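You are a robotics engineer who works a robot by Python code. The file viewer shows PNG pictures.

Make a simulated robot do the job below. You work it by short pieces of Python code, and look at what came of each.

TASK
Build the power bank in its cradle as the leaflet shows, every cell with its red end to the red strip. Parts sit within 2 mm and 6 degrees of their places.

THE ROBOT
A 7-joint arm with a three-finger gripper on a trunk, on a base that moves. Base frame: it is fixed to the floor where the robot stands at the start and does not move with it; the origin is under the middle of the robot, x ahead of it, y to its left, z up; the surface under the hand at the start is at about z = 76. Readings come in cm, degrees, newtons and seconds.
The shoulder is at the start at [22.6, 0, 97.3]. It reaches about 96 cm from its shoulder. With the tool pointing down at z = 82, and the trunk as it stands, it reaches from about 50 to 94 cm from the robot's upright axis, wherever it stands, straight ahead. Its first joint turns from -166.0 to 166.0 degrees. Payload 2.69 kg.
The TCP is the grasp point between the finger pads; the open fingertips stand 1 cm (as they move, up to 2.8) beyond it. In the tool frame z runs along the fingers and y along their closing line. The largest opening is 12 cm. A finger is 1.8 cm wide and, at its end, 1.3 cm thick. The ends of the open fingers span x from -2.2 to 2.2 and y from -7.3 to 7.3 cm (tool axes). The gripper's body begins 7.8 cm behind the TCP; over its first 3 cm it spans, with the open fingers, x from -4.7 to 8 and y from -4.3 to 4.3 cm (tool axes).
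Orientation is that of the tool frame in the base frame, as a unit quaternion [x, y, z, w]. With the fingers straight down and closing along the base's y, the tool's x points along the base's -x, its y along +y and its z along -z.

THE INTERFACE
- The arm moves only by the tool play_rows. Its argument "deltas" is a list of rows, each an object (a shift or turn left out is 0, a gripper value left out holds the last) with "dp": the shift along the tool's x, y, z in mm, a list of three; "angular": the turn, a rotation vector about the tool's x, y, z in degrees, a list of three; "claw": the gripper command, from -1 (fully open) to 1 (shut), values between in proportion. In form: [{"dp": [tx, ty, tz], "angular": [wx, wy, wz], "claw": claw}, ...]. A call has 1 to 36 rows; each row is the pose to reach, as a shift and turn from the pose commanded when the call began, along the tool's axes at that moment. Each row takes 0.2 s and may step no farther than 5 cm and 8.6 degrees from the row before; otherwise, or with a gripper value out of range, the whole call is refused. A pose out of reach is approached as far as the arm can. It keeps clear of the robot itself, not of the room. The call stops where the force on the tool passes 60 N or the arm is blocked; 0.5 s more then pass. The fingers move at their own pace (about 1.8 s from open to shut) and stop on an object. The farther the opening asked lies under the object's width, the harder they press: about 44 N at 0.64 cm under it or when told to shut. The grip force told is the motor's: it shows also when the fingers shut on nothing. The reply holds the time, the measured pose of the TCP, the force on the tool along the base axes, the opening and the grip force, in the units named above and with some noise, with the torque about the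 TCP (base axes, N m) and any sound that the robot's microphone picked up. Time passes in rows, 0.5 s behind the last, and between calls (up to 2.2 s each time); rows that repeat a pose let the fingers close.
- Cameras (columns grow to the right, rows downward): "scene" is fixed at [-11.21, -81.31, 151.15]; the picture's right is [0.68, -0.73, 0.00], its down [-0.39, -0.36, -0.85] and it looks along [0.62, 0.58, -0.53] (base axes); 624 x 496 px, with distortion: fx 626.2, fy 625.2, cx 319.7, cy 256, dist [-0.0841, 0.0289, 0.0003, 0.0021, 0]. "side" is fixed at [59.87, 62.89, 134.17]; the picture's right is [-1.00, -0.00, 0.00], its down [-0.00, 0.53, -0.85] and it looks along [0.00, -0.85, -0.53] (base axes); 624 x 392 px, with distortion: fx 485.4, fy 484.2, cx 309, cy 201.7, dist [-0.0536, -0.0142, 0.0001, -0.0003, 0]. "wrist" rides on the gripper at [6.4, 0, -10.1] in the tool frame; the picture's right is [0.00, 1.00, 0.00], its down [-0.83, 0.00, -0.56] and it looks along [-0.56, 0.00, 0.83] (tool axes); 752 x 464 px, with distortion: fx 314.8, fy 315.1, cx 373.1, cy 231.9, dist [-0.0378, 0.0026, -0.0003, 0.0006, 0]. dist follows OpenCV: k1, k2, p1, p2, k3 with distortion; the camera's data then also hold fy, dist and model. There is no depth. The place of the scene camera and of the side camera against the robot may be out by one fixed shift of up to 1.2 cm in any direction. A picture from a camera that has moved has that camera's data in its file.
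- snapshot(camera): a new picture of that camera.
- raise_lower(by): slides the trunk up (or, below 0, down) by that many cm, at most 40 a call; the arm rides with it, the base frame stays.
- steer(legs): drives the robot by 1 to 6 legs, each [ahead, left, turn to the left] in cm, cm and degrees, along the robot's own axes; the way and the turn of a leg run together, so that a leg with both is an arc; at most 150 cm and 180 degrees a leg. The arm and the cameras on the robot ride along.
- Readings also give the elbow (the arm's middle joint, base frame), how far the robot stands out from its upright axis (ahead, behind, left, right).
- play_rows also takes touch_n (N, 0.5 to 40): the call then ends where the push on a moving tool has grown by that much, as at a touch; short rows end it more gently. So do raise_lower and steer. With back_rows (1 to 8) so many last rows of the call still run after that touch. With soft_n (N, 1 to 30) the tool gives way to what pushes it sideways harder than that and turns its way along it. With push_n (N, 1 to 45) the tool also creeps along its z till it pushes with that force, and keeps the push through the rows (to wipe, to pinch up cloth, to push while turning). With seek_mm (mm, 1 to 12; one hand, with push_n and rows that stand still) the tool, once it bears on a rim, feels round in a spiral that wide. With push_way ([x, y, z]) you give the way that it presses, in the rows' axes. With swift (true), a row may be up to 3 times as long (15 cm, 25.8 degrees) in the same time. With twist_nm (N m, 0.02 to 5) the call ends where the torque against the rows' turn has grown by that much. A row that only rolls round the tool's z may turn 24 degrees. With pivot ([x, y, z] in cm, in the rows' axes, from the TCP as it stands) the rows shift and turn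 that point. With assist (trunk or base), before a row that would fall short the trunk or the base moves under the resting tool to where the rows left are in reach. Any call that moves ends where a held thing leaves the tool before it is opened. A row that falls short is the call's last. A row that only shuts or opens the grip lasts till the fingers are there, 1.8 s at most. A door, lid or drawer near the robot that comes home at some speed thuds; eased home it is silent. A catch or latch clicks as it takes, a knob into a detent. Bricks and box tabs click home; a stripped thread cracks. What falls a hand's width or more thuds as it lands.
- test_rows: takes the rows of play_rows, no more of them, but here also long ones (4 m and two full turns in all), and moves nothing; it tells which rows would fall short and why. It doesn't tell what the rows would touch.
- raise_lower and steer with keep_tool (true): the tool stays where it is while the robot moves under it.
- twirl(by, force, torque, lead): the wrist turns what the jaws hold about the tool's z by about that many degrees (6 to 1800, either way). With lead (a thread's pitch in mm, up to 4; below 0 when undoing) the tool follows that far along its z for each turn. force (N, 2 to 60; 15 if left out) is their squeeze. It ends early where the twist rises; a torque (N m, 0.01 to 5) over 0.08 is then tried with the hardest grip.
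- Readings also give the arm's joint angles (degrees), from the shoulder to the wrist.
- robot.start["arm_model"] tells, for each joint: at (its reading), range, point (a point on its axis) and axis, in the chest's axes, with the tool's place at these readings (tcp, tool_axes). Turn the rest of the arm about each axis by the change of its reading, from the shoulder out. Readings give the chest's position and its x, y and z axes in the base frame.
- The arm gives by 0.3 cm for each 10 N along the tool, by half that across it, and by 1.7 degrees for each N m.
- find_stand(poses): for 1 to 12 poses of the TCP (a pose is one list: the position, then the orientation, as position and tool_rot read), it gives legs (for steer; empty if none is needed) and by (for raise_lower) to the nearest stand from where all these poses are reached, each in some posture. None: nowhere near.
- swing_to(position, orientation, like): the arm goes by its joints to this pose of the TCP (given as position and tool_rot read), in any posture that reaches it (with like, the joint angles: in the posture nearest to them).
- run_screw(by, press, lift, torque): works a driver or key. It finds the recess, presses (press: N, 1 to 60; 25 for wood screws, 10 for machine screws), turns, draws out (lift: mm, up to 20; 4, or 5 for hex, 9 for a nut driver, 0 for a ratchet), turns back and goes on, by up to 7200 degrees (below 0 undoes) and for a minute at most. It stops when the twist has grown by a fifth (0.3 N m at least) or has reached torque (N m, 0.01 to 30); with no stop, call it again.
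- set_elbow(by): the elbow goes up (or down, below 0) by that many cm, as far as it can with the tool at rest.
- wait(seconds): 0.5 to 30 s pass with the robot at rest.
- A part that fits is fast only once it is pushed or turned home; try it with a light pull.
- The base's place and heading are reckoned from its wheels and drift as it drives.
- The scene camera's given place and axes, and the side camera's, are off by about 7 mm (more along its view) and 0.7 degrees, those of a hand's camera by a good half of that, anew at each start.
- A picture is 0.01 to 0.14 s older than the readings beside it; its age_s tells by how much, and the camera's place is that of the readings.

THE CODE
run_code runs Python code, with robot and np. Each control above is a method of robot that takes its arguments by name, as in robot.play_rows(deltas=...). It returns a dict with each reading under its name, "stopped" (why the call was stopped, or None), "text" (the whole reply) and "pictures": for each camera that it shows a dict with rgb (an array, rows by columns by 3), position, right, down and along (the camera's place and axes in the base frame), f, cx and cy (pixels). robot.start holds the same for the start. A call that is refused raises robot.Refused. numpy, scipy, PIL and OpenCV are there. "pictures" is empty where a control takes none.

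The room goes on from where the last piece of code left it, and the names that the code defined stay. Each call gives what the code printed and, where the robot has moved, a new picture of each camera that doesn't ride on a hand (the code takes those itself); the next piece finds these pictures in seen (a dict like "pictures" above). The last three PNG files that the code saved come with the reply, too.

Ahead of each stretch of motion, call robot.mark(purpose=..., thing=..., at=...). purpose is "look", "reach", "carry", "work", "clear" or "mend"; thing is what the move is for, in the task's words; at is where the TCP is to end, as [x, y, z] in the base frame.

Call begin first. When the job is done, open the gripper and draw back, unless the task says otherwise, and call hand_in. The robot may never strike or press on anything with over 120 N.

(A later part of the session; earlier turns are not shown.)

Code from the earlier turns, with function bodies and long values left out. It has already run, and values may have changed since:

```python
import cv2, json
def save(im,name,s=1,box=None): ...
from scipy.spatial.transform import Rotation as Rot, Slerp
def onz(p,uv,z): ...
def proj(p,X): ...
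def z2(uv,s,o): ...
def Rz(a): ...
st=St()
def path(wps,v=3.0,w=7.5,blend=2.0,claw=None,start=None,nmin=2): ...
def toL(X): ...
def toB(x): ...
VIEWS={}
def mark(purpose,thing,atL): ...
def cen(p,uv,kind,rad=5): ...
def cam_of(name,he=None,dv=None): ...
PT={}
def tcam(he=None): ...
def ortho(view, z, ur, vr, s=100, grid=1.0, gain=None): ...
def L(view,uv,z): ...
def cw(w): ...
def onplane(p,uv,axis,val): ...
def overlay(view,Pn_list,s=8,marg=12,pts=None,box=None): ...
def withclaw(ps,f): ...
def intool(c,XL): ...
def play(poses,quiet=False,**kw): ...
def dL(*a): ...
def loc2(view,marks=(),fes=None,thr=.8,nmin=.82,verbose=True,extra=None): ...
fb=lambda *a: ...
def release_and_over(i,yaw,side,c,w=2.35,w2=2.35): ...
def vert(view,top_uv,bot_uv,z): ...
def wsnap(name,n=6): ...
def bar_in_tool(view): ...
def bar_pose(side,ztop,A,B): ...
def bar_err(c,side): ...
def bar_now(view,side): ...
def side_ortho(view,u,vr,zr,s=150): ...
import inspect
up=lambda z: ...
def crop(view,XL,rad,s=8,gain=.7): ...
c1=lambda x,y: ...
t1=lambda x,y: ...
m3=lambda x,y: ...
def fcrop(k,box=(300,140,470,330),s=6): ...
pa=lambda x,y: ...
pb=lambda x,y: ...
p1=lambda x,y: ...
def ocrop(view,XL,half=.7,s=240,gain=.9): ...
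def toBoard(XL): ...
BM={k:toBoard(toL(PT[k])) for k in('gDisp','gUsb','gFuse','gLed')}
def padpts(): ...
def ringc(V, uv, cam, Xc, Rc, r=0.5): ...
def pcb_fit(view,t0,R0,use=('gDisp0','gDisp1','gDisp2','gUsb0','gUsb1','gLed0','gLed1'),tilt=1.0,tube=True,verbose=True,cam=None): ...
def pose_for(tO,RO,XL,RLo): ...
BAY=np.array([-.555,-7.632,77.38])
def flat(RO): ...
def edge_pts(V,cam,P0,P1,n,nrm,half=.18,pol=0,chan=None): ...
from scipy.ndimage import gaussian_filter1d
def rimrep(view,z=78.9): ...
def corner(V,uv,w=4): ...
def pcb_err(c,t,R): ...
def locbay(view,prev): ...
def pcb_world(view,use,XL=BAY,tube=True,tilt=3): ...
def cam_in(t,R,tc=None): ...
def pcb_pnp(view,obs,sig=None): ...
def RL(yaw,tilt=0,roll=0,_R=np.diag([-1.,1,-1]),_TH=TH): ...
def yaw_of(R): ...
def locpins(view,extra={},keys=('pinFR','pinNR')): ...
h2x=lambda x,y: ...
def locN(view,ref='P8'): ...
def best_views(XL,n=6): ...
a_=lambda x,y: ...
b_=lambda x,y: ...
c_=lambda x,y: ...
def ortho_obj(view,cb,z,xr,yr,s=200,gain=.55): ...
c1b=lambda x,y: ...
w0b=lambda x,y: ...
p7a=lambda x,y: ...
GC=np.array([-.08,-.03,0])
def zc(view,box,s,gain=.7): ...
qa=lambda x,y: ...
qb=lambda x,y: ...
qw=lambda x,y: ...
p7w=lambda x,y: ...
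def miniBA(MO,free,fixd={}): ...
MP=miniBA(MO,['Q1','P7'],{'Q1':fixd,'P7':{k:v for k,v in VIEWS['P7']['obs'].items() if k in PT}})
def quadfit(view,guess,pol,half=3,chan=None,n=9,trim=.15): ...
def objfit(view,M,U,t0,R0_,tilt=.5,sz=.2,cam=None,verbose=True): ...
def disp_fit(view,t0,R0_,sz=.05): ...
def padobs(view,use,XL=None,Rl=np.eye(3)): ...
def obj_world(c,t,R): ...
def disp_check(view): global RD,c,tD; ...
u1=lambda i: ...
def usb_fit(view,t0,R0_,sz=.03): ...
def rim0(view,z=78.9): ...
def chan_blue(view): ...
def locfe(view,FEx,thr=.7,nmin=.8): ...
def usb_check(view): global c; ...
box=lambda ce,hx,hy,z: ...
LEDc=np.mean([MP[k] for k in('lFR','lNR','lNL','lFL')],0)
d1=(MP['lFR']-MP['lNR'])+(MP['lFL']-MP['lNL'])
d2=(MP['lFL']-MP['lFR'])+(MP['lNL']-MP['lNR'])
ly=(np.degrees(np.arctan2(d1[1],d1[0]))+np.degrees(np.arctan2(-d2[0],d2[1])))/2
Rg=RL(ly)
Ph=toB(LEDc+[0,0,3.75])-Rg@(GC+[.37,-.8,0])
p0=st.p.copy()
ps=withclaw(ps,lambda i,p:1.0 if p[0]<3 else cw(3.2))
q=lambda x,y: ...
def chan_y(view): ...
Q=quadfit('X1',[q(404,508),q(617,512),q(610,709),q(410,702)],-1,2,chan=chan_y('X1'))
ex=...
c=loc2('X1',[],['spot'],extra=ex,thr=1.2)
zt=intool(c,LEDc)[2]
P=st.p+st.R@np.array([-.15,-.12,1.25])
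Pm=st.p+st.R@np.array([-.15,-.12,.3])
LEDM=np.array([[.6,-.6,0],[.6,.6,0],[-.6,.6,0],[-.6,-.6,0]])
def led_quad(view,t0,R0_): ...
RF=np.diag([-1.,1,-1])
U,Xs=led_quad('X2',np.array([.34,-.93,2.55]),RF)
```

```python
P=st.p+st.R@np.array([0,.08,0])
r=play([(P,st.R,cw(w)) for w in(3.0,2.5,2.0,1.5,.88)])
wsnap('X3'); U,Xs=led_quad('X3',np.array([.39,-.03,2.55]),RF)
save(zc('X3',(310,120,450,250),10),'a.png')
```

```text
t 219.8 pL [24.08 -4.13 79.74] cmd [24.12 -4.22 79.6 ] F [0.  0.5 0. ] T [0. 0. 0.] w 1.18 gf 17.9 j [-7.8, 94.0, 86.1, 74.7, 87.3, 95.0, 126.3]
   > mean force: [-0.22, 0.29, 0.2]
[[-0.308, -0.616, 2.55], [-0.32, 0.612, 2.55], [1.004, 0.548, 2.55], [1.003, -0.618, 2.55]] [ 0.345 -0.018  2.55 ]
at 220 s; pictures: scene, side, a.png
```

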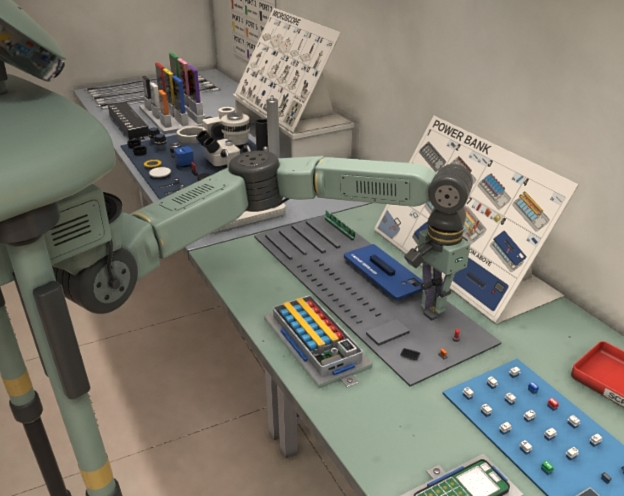

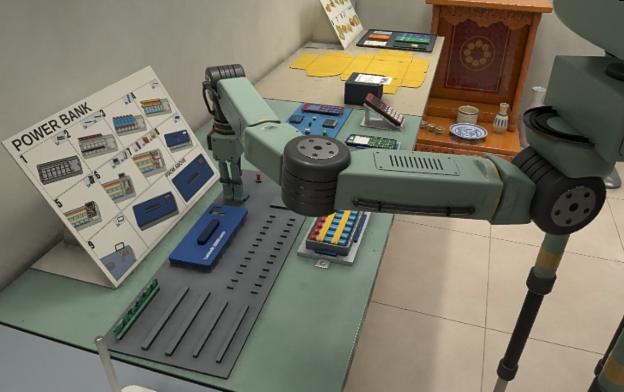

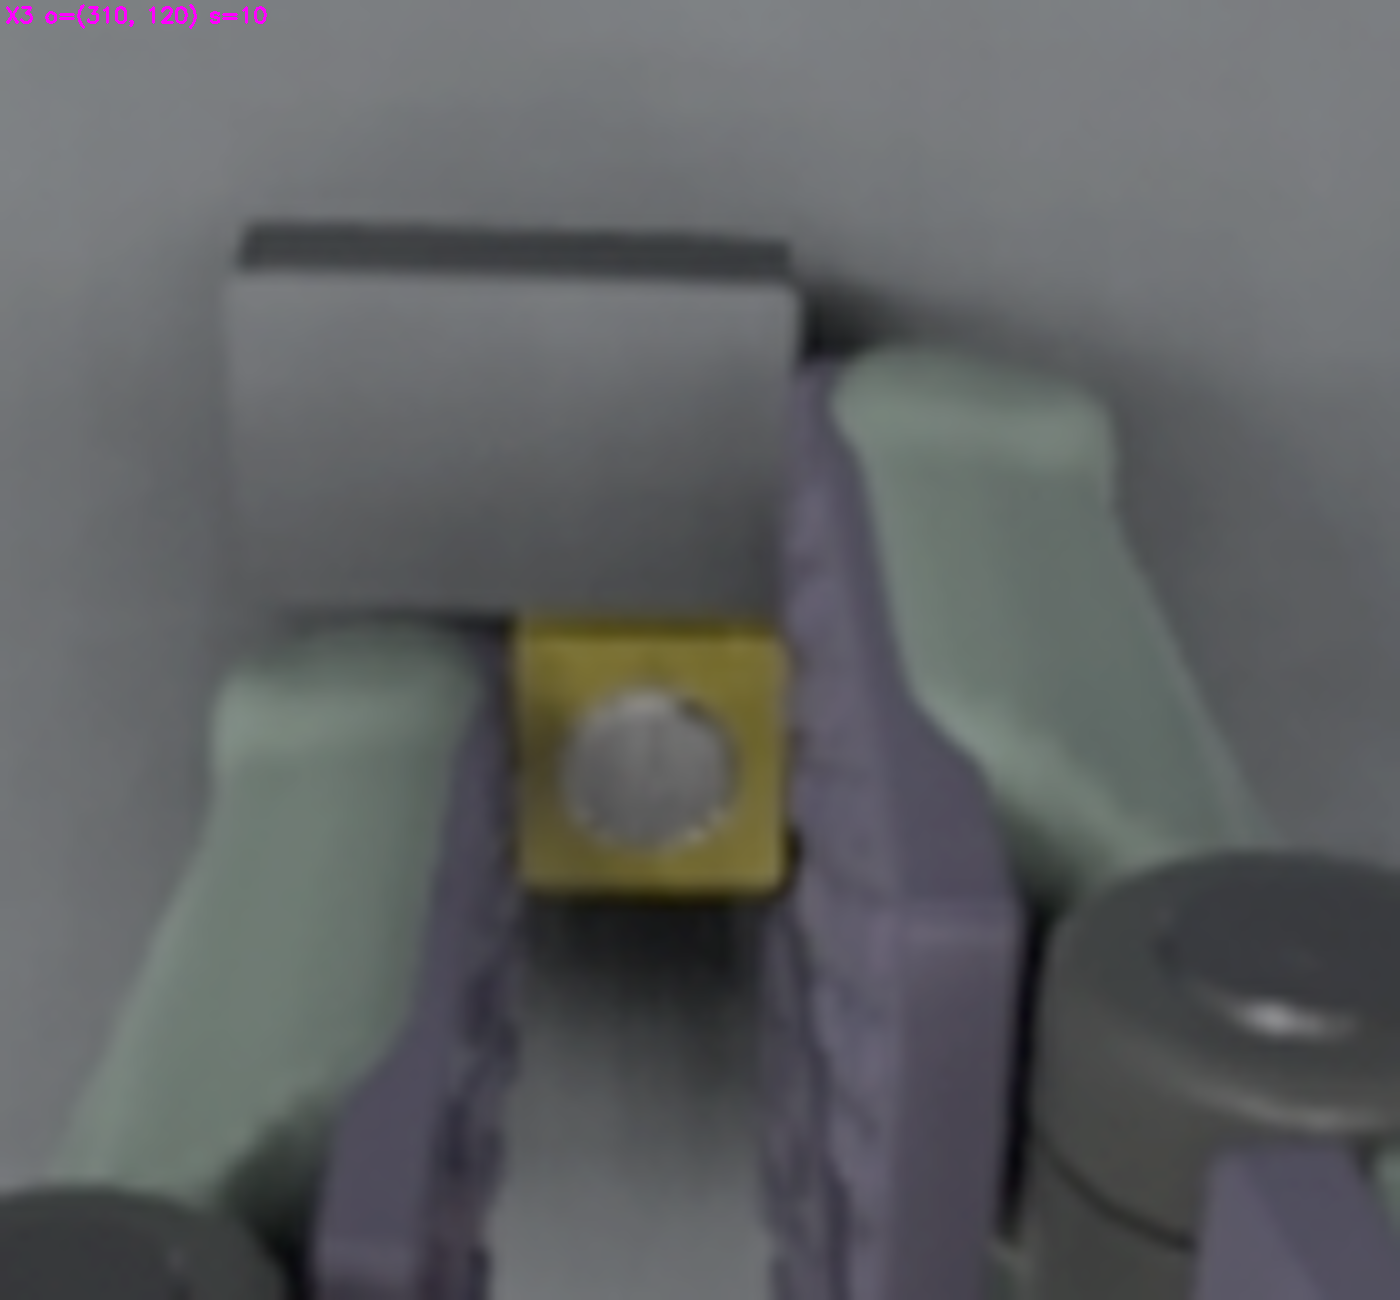

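```python
tL=np.array([.31,-.02,2.55]); RLd=flat(np.array([[0,-1.,0],[-1,0,0],[0,0,-1]]))
SL=np.array([-3.397,-6.547,0])
Ph,Rh=pose_for(tL,RLd,[SL[0],SL[1],79.95],np.eye(3)); print(toL(Ph),yaw_of(Rh))
mark('carry','LED',toL(Ph)-[0,0,.6])
p0=st.p.copy()
ps=path([(p0+dL(.1,.05,2.2),st.R),(p0+dL(-3,-.3,4.3),RL(12)),(Ph+dL(2.5,.2,1.5),RL(86)),(Ph+[0,0,.9],Rh),(Ph,Rh)],v=2.4,blend=.8)
print([toL(a[0]).round(1) for a in ps[:3]+ps[-4:]],len(ps))
r=play(ps)
wsnap('X4'); c=locbay('X4','P4'); U,Xs=led_quad('X4',tL,RF)
save(VIEWS['X4']['rgb'],'w.png',2); save(zc('X4',(260,110,460,260),7,.6),'a.png')
```

```text
[-3.417 -6.237 82.5  ] 90.00000000000001
[array([24.2, -4.2, 80.4]), array([23.7, -4.2, 82.2]), array([21.8, -4.4, 83.4]), array([ 0.6, -5.9, 84. ]), array([-1.5, -6.1, 83.9]), array([-3.3, -6.2, 83.2]), array([-3.4, -6.2, 82.5])] 16
t 223.5 pL [-3.34 -6.18 82.7 ] cmd [-3.42 -6.24 82.5 ] F [-0.2  0.   0.1] T [0.04 0.04 0.02] w 1.18 gf 17.7 j [-24.5, 102.3, 80.0, 130.0, 74.1, 89.7, 0.7]
loc X4 q1 q4 qb qs1 qs2 qF | d [ 0.03 -0.05 -0.06] max 0.4 rel [-2.814 -8.274 82.53 ] err [ 0.03 -0.09  0.03] rot [ 0.02  0.18 -0.05]
[[-0.312, -0.608, 2.55], [-0.291, 0.595, 2.55], [0.959, 0.562, 2.55], [0.948, -0.615, 2.55]] [ 0.326 -0.017  2.55 ]
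at 223 s; pictures: scene, side, w.png, a.png
```

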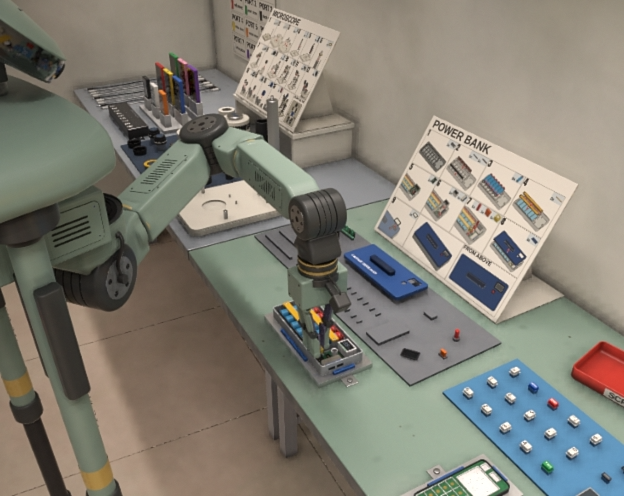

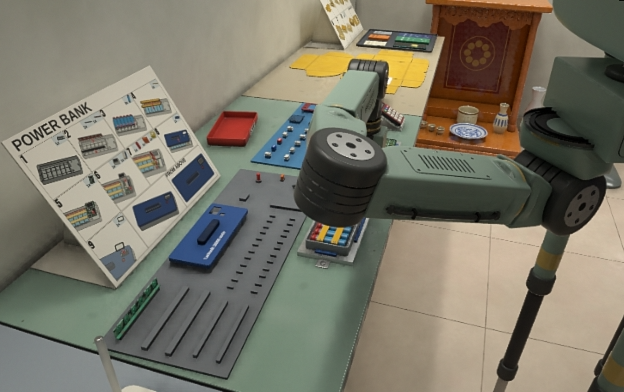

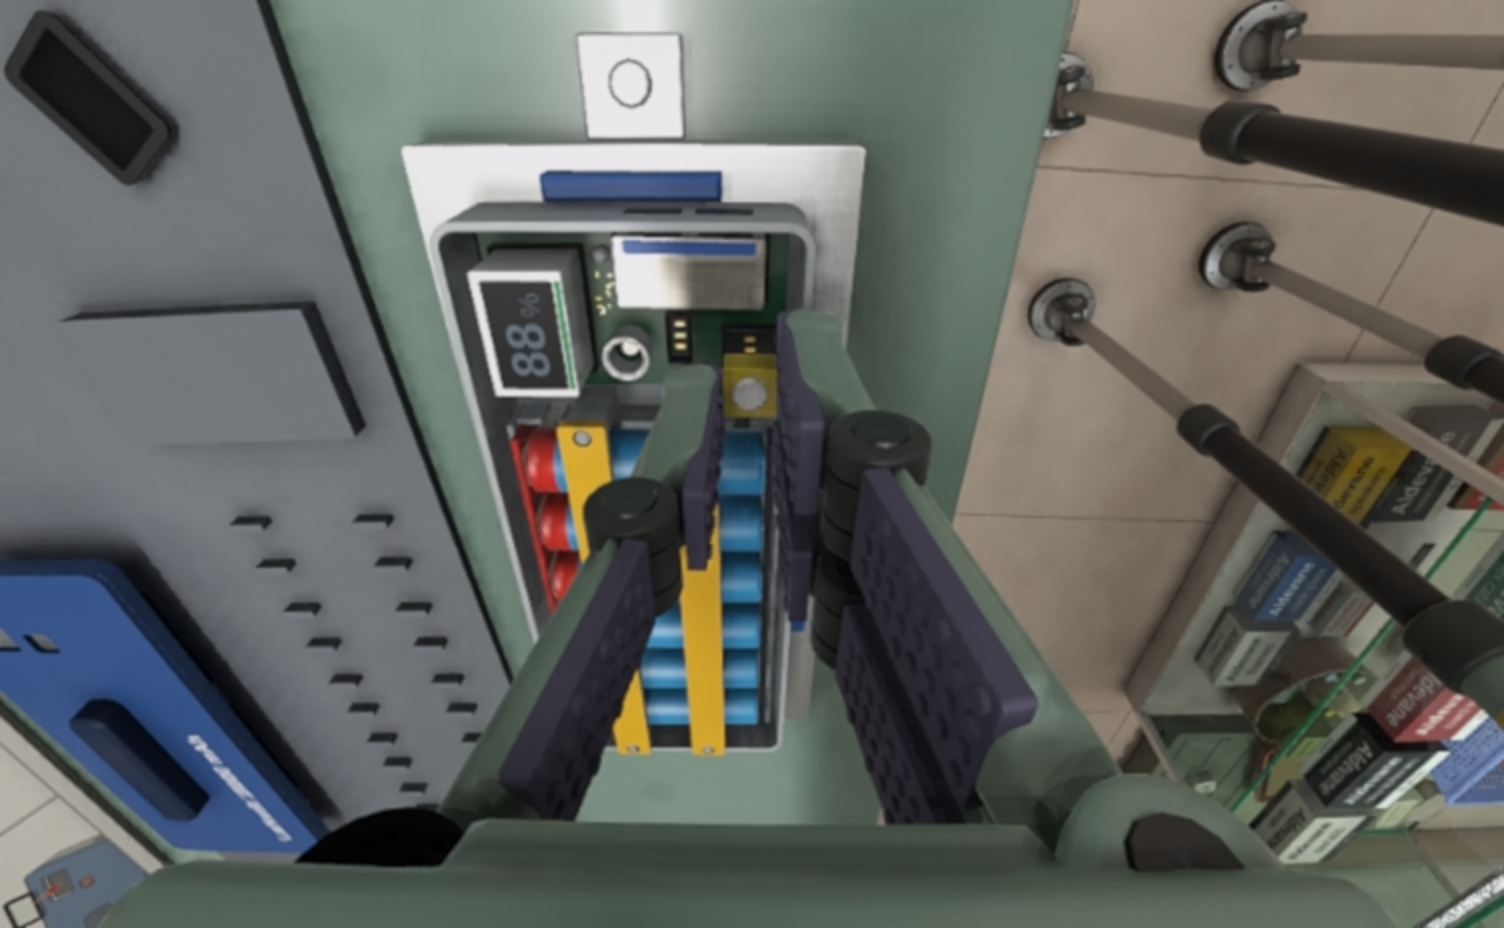

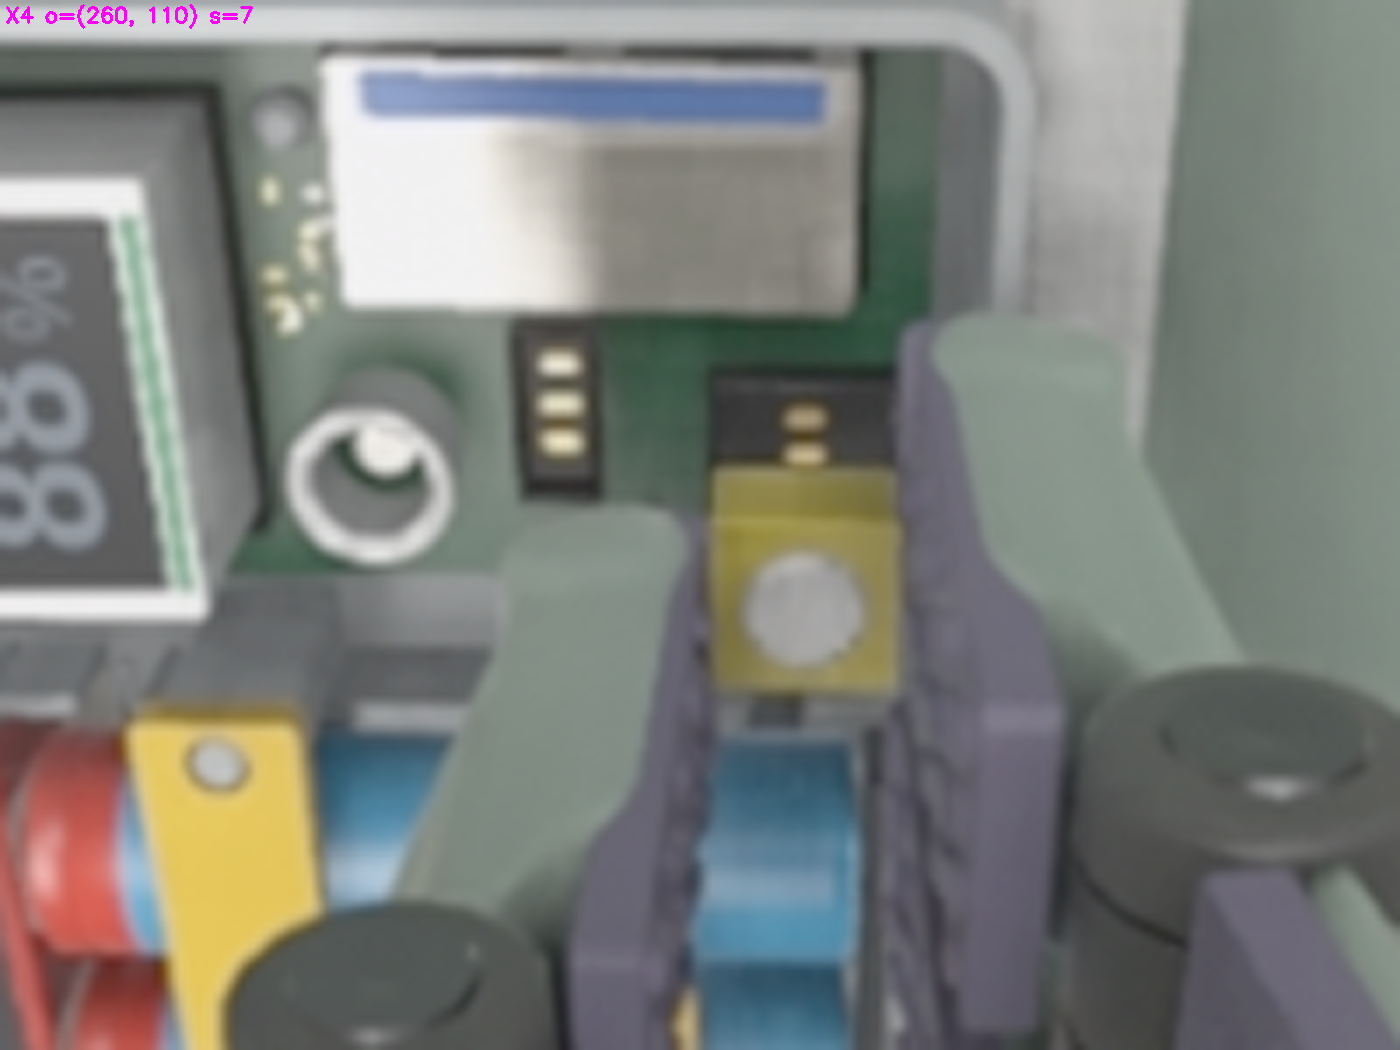

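```python
def edge_row(view,x0,x1,y0,half=2.5,pol=0,chan=None):
    g=VIEWS[view]['rgb'].astype(np.float32).mean(2) if chan is None else chan.astype(np.float32); ys=np.linspace(y0-half,y0+half,81); xs=np.linspace(x0,x1,15)
    pr=cv2.remap(g,np.tile(xs,(81,1)).astype(np.float32),np.tile(ys[:,None],(1,15)).astype(np.float32),cv2.INTER_CUBIC).mean(1)
    gr=np.gradient(gaussian_filter1d(pr,3)); gr=np.abs(gr) if pol==0 else gr*pol; j=int(np.argmax(gr[3:-3]))+3; sl=slice(max(j-12,0),j+13); w=np.clip(gr[sl]-gr[j]*.6,0,None); return (ys[sl]*w).sum()/w.sum()
tc=tcam()
yb=edge_row('X4',364,386,176.3,pol=1); yt=edge_row('X4',364,386,183.4,pol=1); yf=edge_row('X4',364,386,208.5,pol=-1,chan=chan_y('X4'))
Xt=onplane(tc,np.array([375,yt]),2,2.55); Xf=onplane(tc,np.array([375,yf]),2,2.55); print(yb,yt,yf,Xt,Xf,'height',onplane(tc,np.array([375,yb]),0,Xt[0])[2]-2.55,'bottom x',onplane(tc,np.array([375,yb]),2,3.35))
lens=cen(VIEWS['X4'],z2((803,608),7,(260,110)),'light',10.5); print('lens',onplane(tc,lens,2,2.49))
def led_check(view,snap_=True):
    global c
    if snap_: wsnap(view)
    c=locbay(view,'P4'); M=padpts()
    o=padobs(view,('gFuse0','gFuse1','gLed0')); off={k:(toL(onz(c,uv,BAY[2]+M[k][2]))-BAY-M[k])[:2] for k,uv in o.items()}; print({k:v.round(3).tolist() for k,v in off.items()})
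    ce=BAY[:2]+BM['gLed'][:2]+np.array([off['gLed0'][0],np.mean([v[1] for v in off.values()])])
    X,Rl=obj_world(c,tL,RLd); print('socket',ce.round(3),'LED rel',(X+Rl@[0,0,-.4]-np.r_[ce,0]).round(3),Rot.from_matrix(Rl).as_rotvec(degrees=True).round(2))
    save(zc(view,(320,135,420,225),13,.55),'a.png'); return ce
ce=led_check('X4',False)
save(ortho('X4',77.7,(-4.5,.5),(-8,-5.5),s=250,grid=.5,gain=.45),'b.png')
```

```text
176.52935520412146 183.4734841621573 208.04051057190085 [ 0.932 -0.004  2.55 ] [-0.297  0.011  2.55 ] height 0.7406404286451993 bottom x [ 0.906 -0.005  3.35 ]
lens [ 0.326 -0.011  2.49 ]
loc X4 q1 q4 qb qs1 qs2 qF | d [ 0.03 -0.05 -0.06] max 0.4 rel [-2.814 -8.274 82.53 ] err [ 0.03 -0.09  0.03] rot [ 0.02  0.18 -0.05]
{'gFuse0': [-0.034, 0.274], 'gFuse1': [-0.032, 0.275], 'gLed0': [-0.02, 0.276]}
socket [-3.382 -6.257] LED rel [ 0.009 -0.376 79.58 ] [ 0.02  0.18 -0.05]
at 223 s; pictures: a.png, b.png
```

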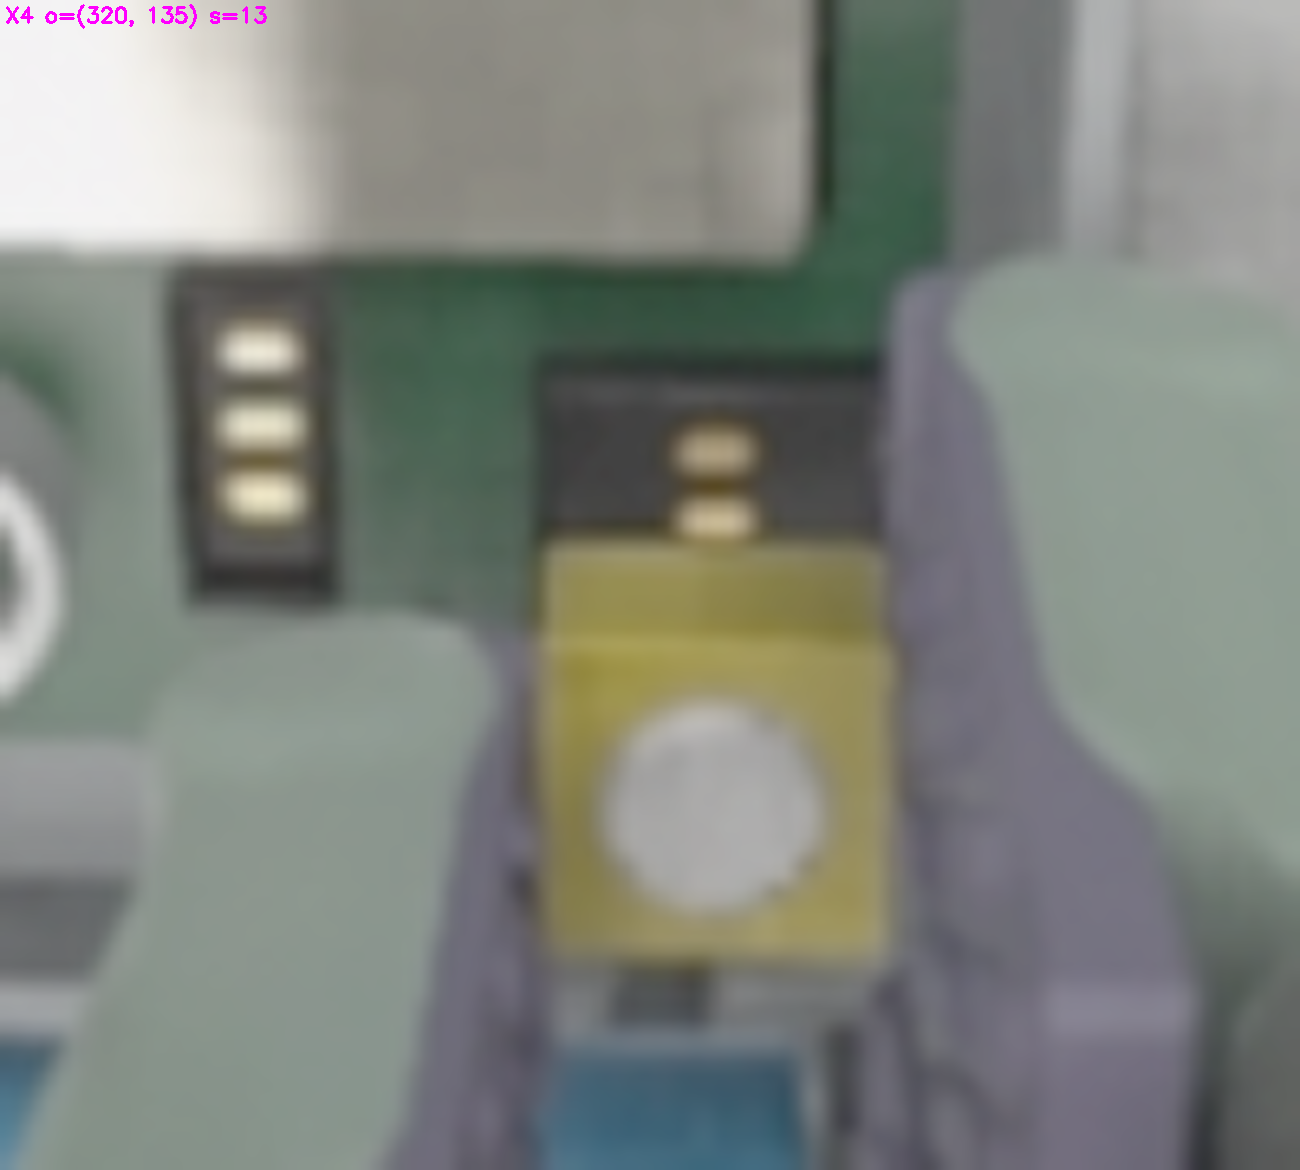

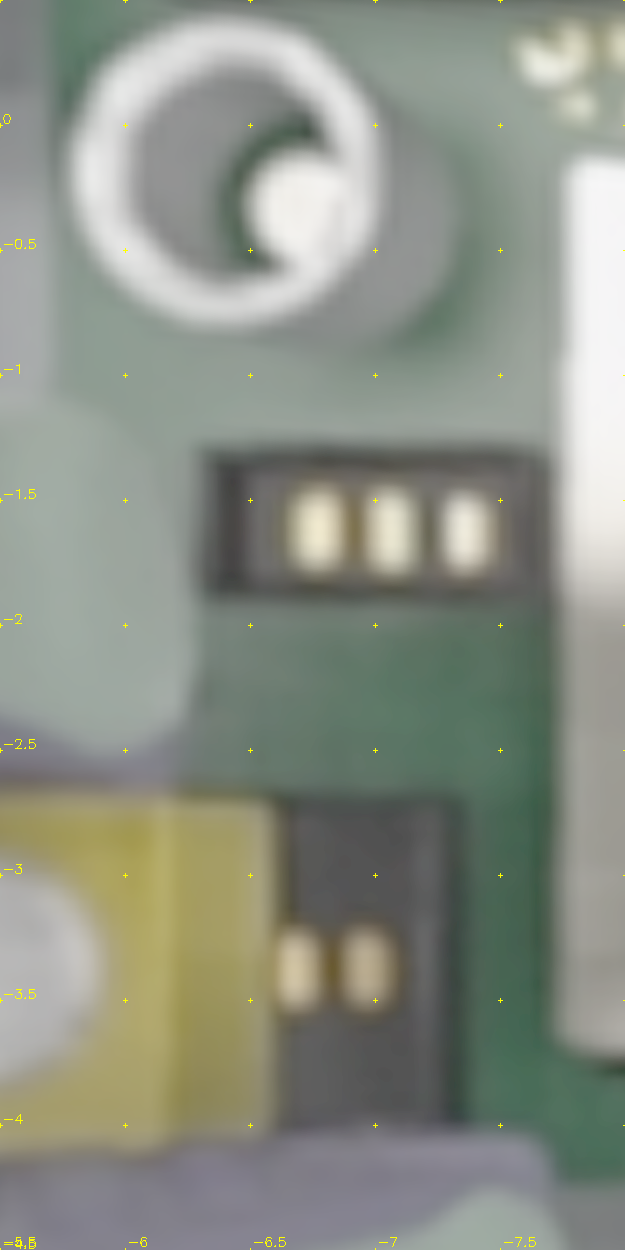

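```python
src=inspect.getsource(padobs).replace('np.arange(-4,4.1,.5)','np.arange(-2,2.1,.5)'); exec(src)
tL=np.array([.317,-.018,2.55]); ce=led_check('X4',False)
P=st.p+dL(-.015,.07,-.58)
r=play(path([(P,st.R)],v=.25),touch_n=2.5)
ce=led_check('X5')
```

```text
loc X4 q1 q4 qb qs1 qs2 qF | d [ 0.03 -0.05 -0.06] max 0.4 rel [-2.814 -8.274 82.53 ] err [ 0.03 -0.09  0.03] rot [ 0.02  0.18 -0.05]
{'gFuse0': [-0.039, -0.028], 'gFuse1': [-0.034, -0.026], 'gLed0': [-0.012, -0.024]}
socket [-3.374 -6.558] LED rel [-0.002 -0.082 79.58 ] [ 0.02  0.18 -0.05]
t 224.5 pL [-3.4  -6.19 82.18] cmd [-3.43 -6.17 81.92] F [-1.  -0.3 -0.2] T [ 0.02 -0.03  0.01] w 1.18 gf 17.9 j [-24.7, 102.0, 80.7, 130.3, 74.8, 89.3, 0.8]
loc X5 q1 q4 qb qs1 qs2 qF qN | d [-0.04  0.05 -0.  ] max 0.4 rel [-2.873 -8.153 81.976] err [-0.01 -0.04  0.06] rot [ 0.04  0.06 -0.17]
{'gFuse0': [-0.058, -0.007], 'gFuse1': [-0.059, -0.012], 'gLed0': [-0.025, -0.016]}
socket [-3.387 -6.544] LED rel [-0.042  0.026 79.025] [ 0.04  0.06 -0.17]
at 225 s; pictures: scene, side, a.png
```

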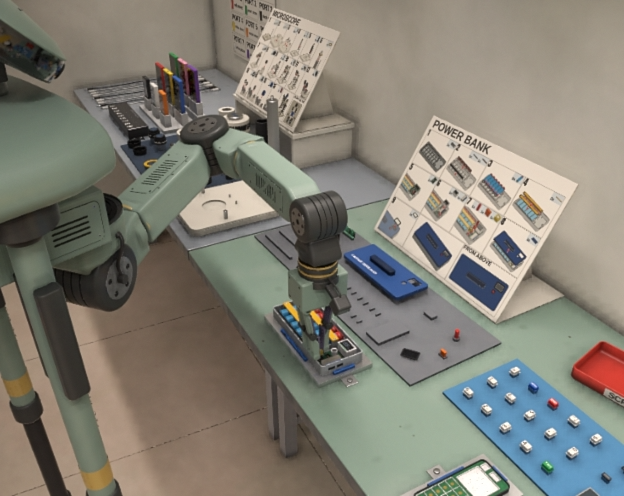

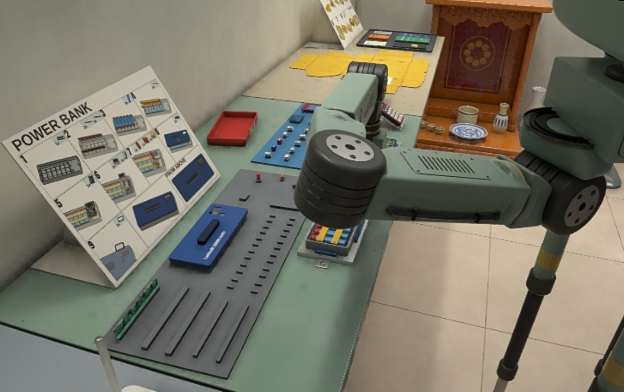

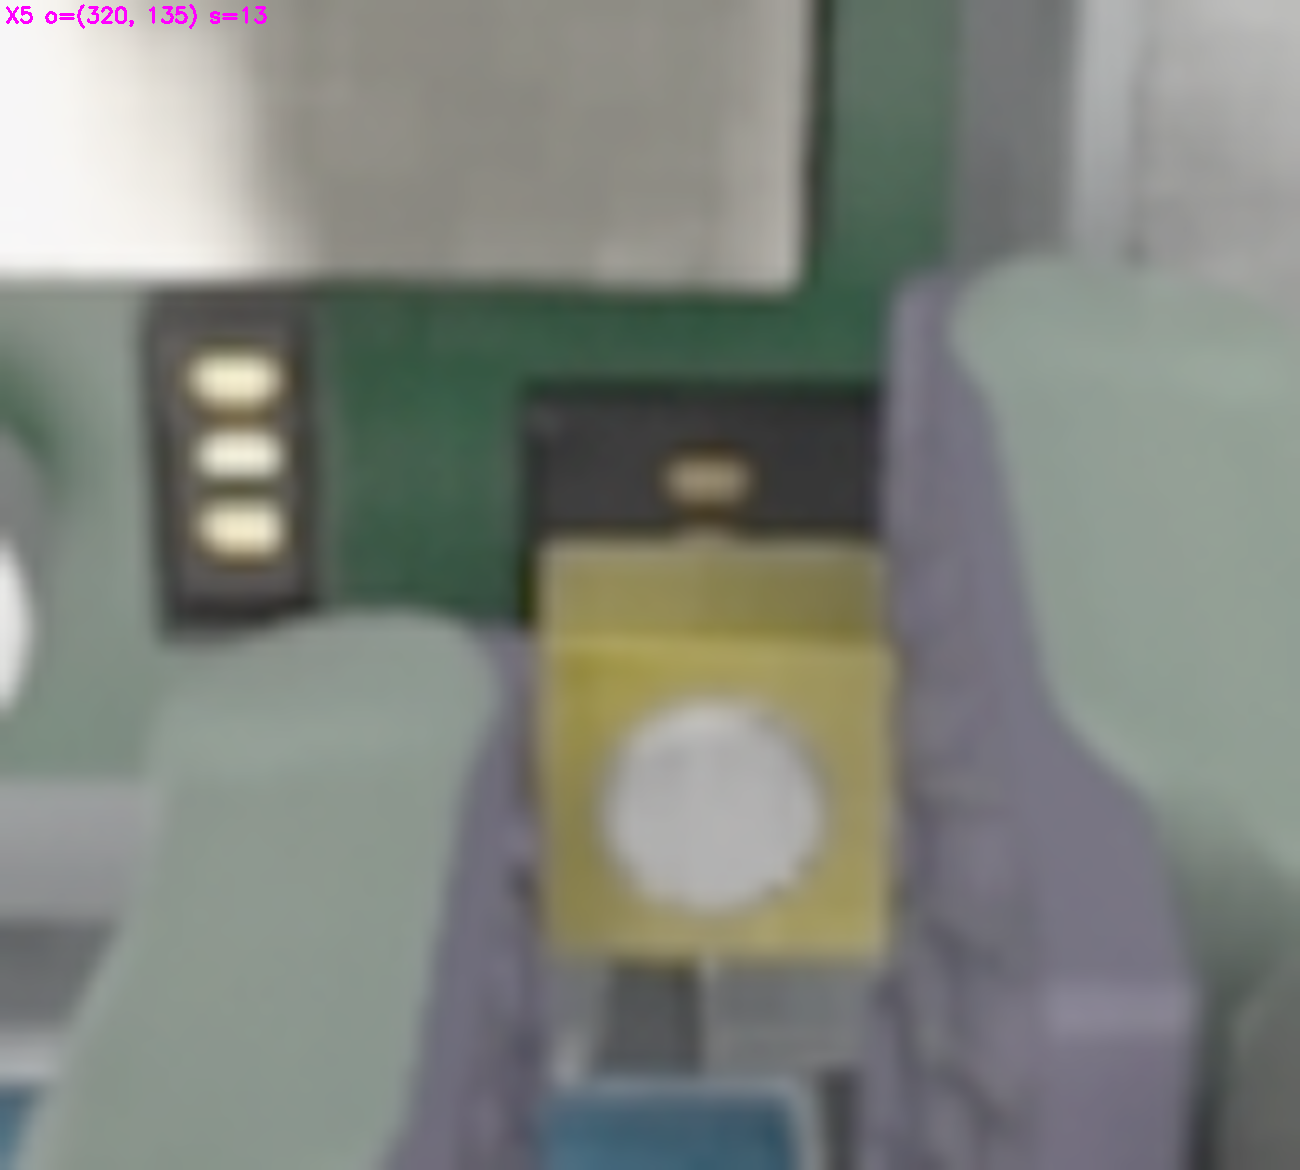

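```python
r=play([(st.p+dL(.04,-.03,-.04),st.R,None)])
ce=led_check('X6')
```

```text
t 225.2 pL [-3.42 -6.04 82.11] cmd [-3.39 -6.2  81.88] F [-0.9  0.8  0.4] T [-0.03 -0.05 -0.01] w 1.18 gf 17.6 j [-24.6, 101.9, 80.8, 130.2, 74.9, 89.3, 0.8]
loc X6 q1 q4 qb qs1 qs2 qF qN | d [-0.05 -0.04 -0.11] max 0.4 rel [-2.812 -8.192 81.893] err [ 0.01 -0.04  0.01] rot [ 0.11  0.1  -0.13]
{'gFuse0': [-0.059, -0.012], 'gFuse1': [-0.052, -0.012], 'gLed0': [-0.03, -0.014]}
socket [-3.392 -6.545] LED rel [ 0.022 -0.008 78.942] [ 0.11  0.1  -0.13]
at 225 s; pictures: scene, side, a.png
```

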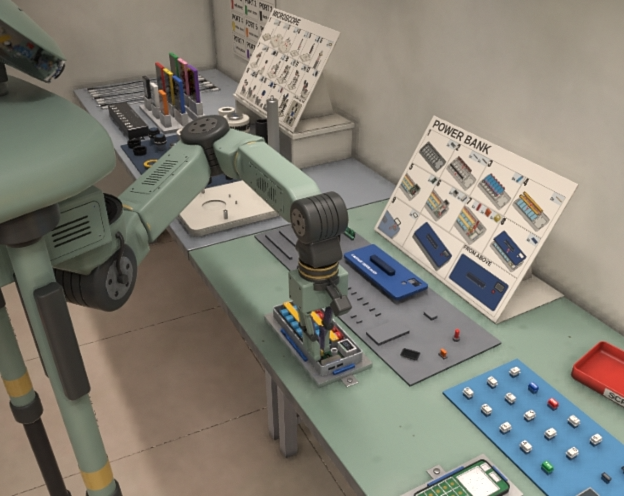

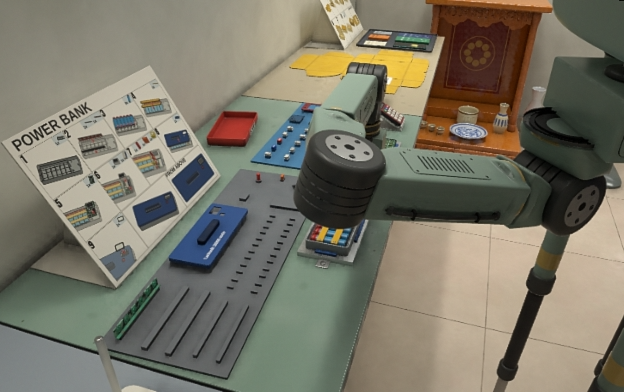

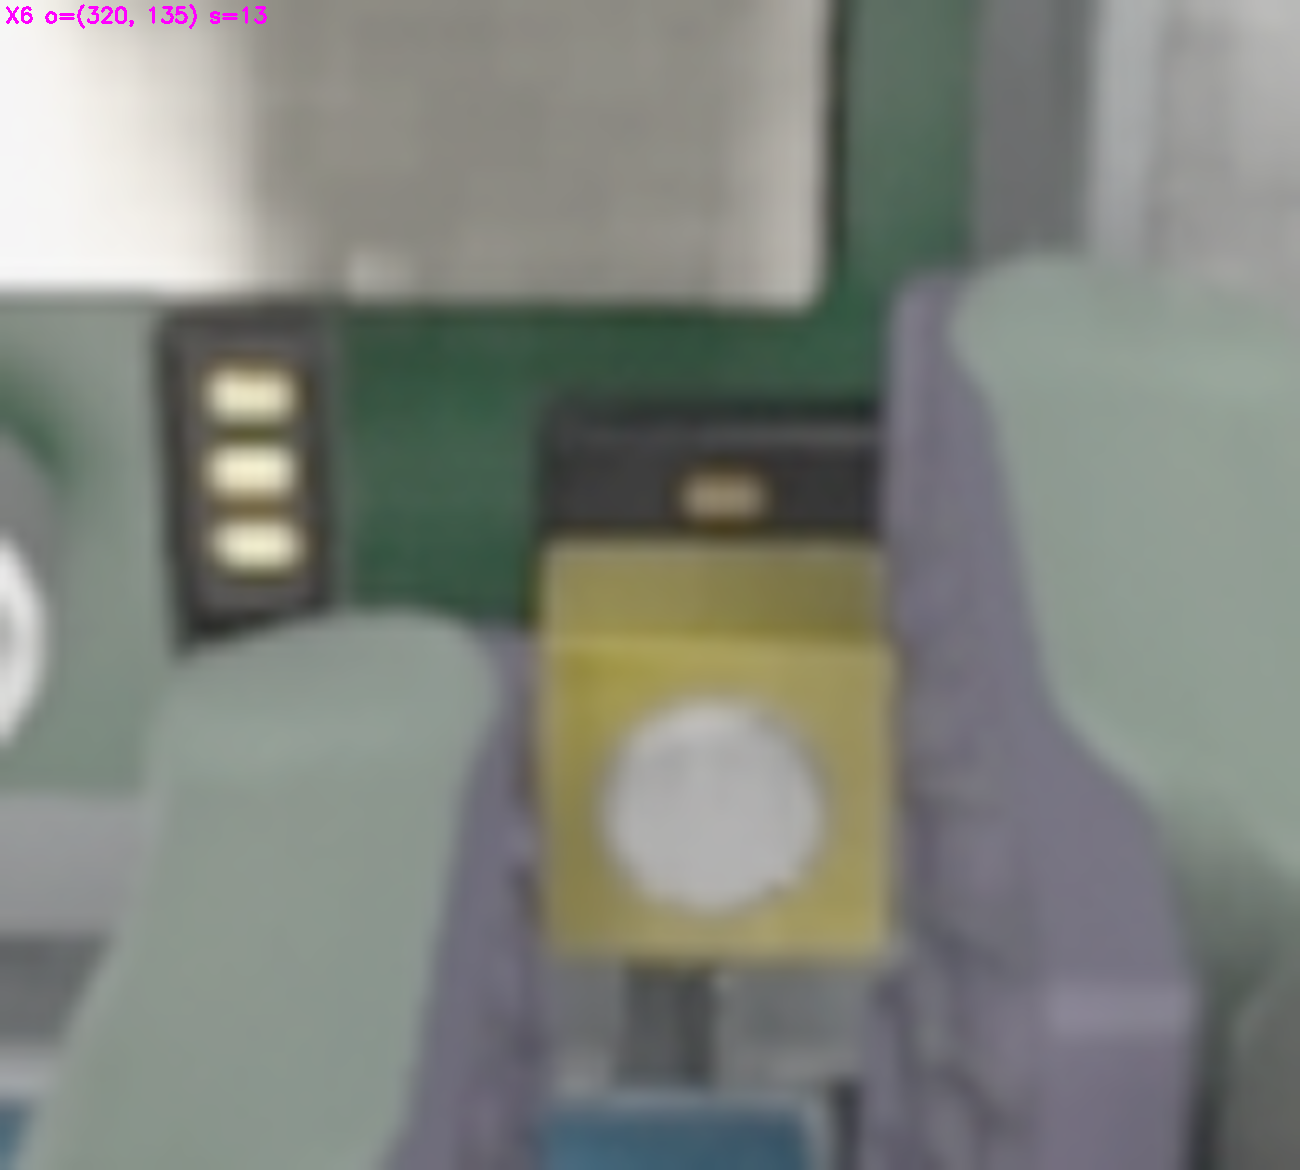

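```python
r=play([(st.p+dL(-.017,.003,0),st.R,None)])
ce=led_check('X7'); X,Rl=obj_world(c,tL,RLd); e=X[:2]-ce
if np.abs(e).max()<.03:
    mark('clear','LED',toL(st.p))
    r=play([(st.p,st.R,cw(1.75))])
    wsnap('X8'); c=locbay('X8','P4')
    save(overlay('X8',[box(ce,.6,.6,78.28)],s=13,box=(320,135,420,225)),'a.png'); save(zc('X8',(320,135,420,225),13,.55),'b.png')
```

```text
t 225.4 pL [-3.43 -6.03 82.12] cmd [-3.41 -6.19 81.88] F [-0.6  0.5  0.9] T [-0.   -0.05  0.  ] w 1.18 gf 17.4 j [-24.6, 102.0, 80.8, 130.3, 74.9, 89.3, 0.8]
loc X7 q1 q4 qb qs1 qs2 qF qN | d [-0.06 -0.04 -0.09] max 0.5 rel [-2.823 -8.178 81.912] err [ 0.02 -0.03  0.03] rot [ 0.14  0.09 -0.14]
{'gFuse0': [-0.058, -0.012], 'gFuse1': [-0.058, -0.018], 'gLed0': [-0.026, -0.019]}
socket [-3.388 -6.549] LED rel [ 0.007  0.01  78.961] [ 0.14  0.09 -0.14]
t 226.0 pL [-3.43 -6.03 82.13] cmd [-3.41 -6.19 81.88] F [0.4 0.2 0.1] T [-0.02  0.01 -0.04] w 1.7 gf 0.0 j [-24.6, 102.0, 80.8, 130.3, 74.9, 89.3, 0.8]
   > mean force: [0.18, -0.11, 0.27]
loc X8 q1 q4 qb qs1 qs2 qF qN | d [-0.06 -0.04 -0.09] max 0.5 rel [-2.822 -8.179 81.921] err [ 0.02 -0.03  0.04] rot [ 0.14  0.09 -0.16]
at 226 s; pictures: scene, side, a.png, b.png
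```

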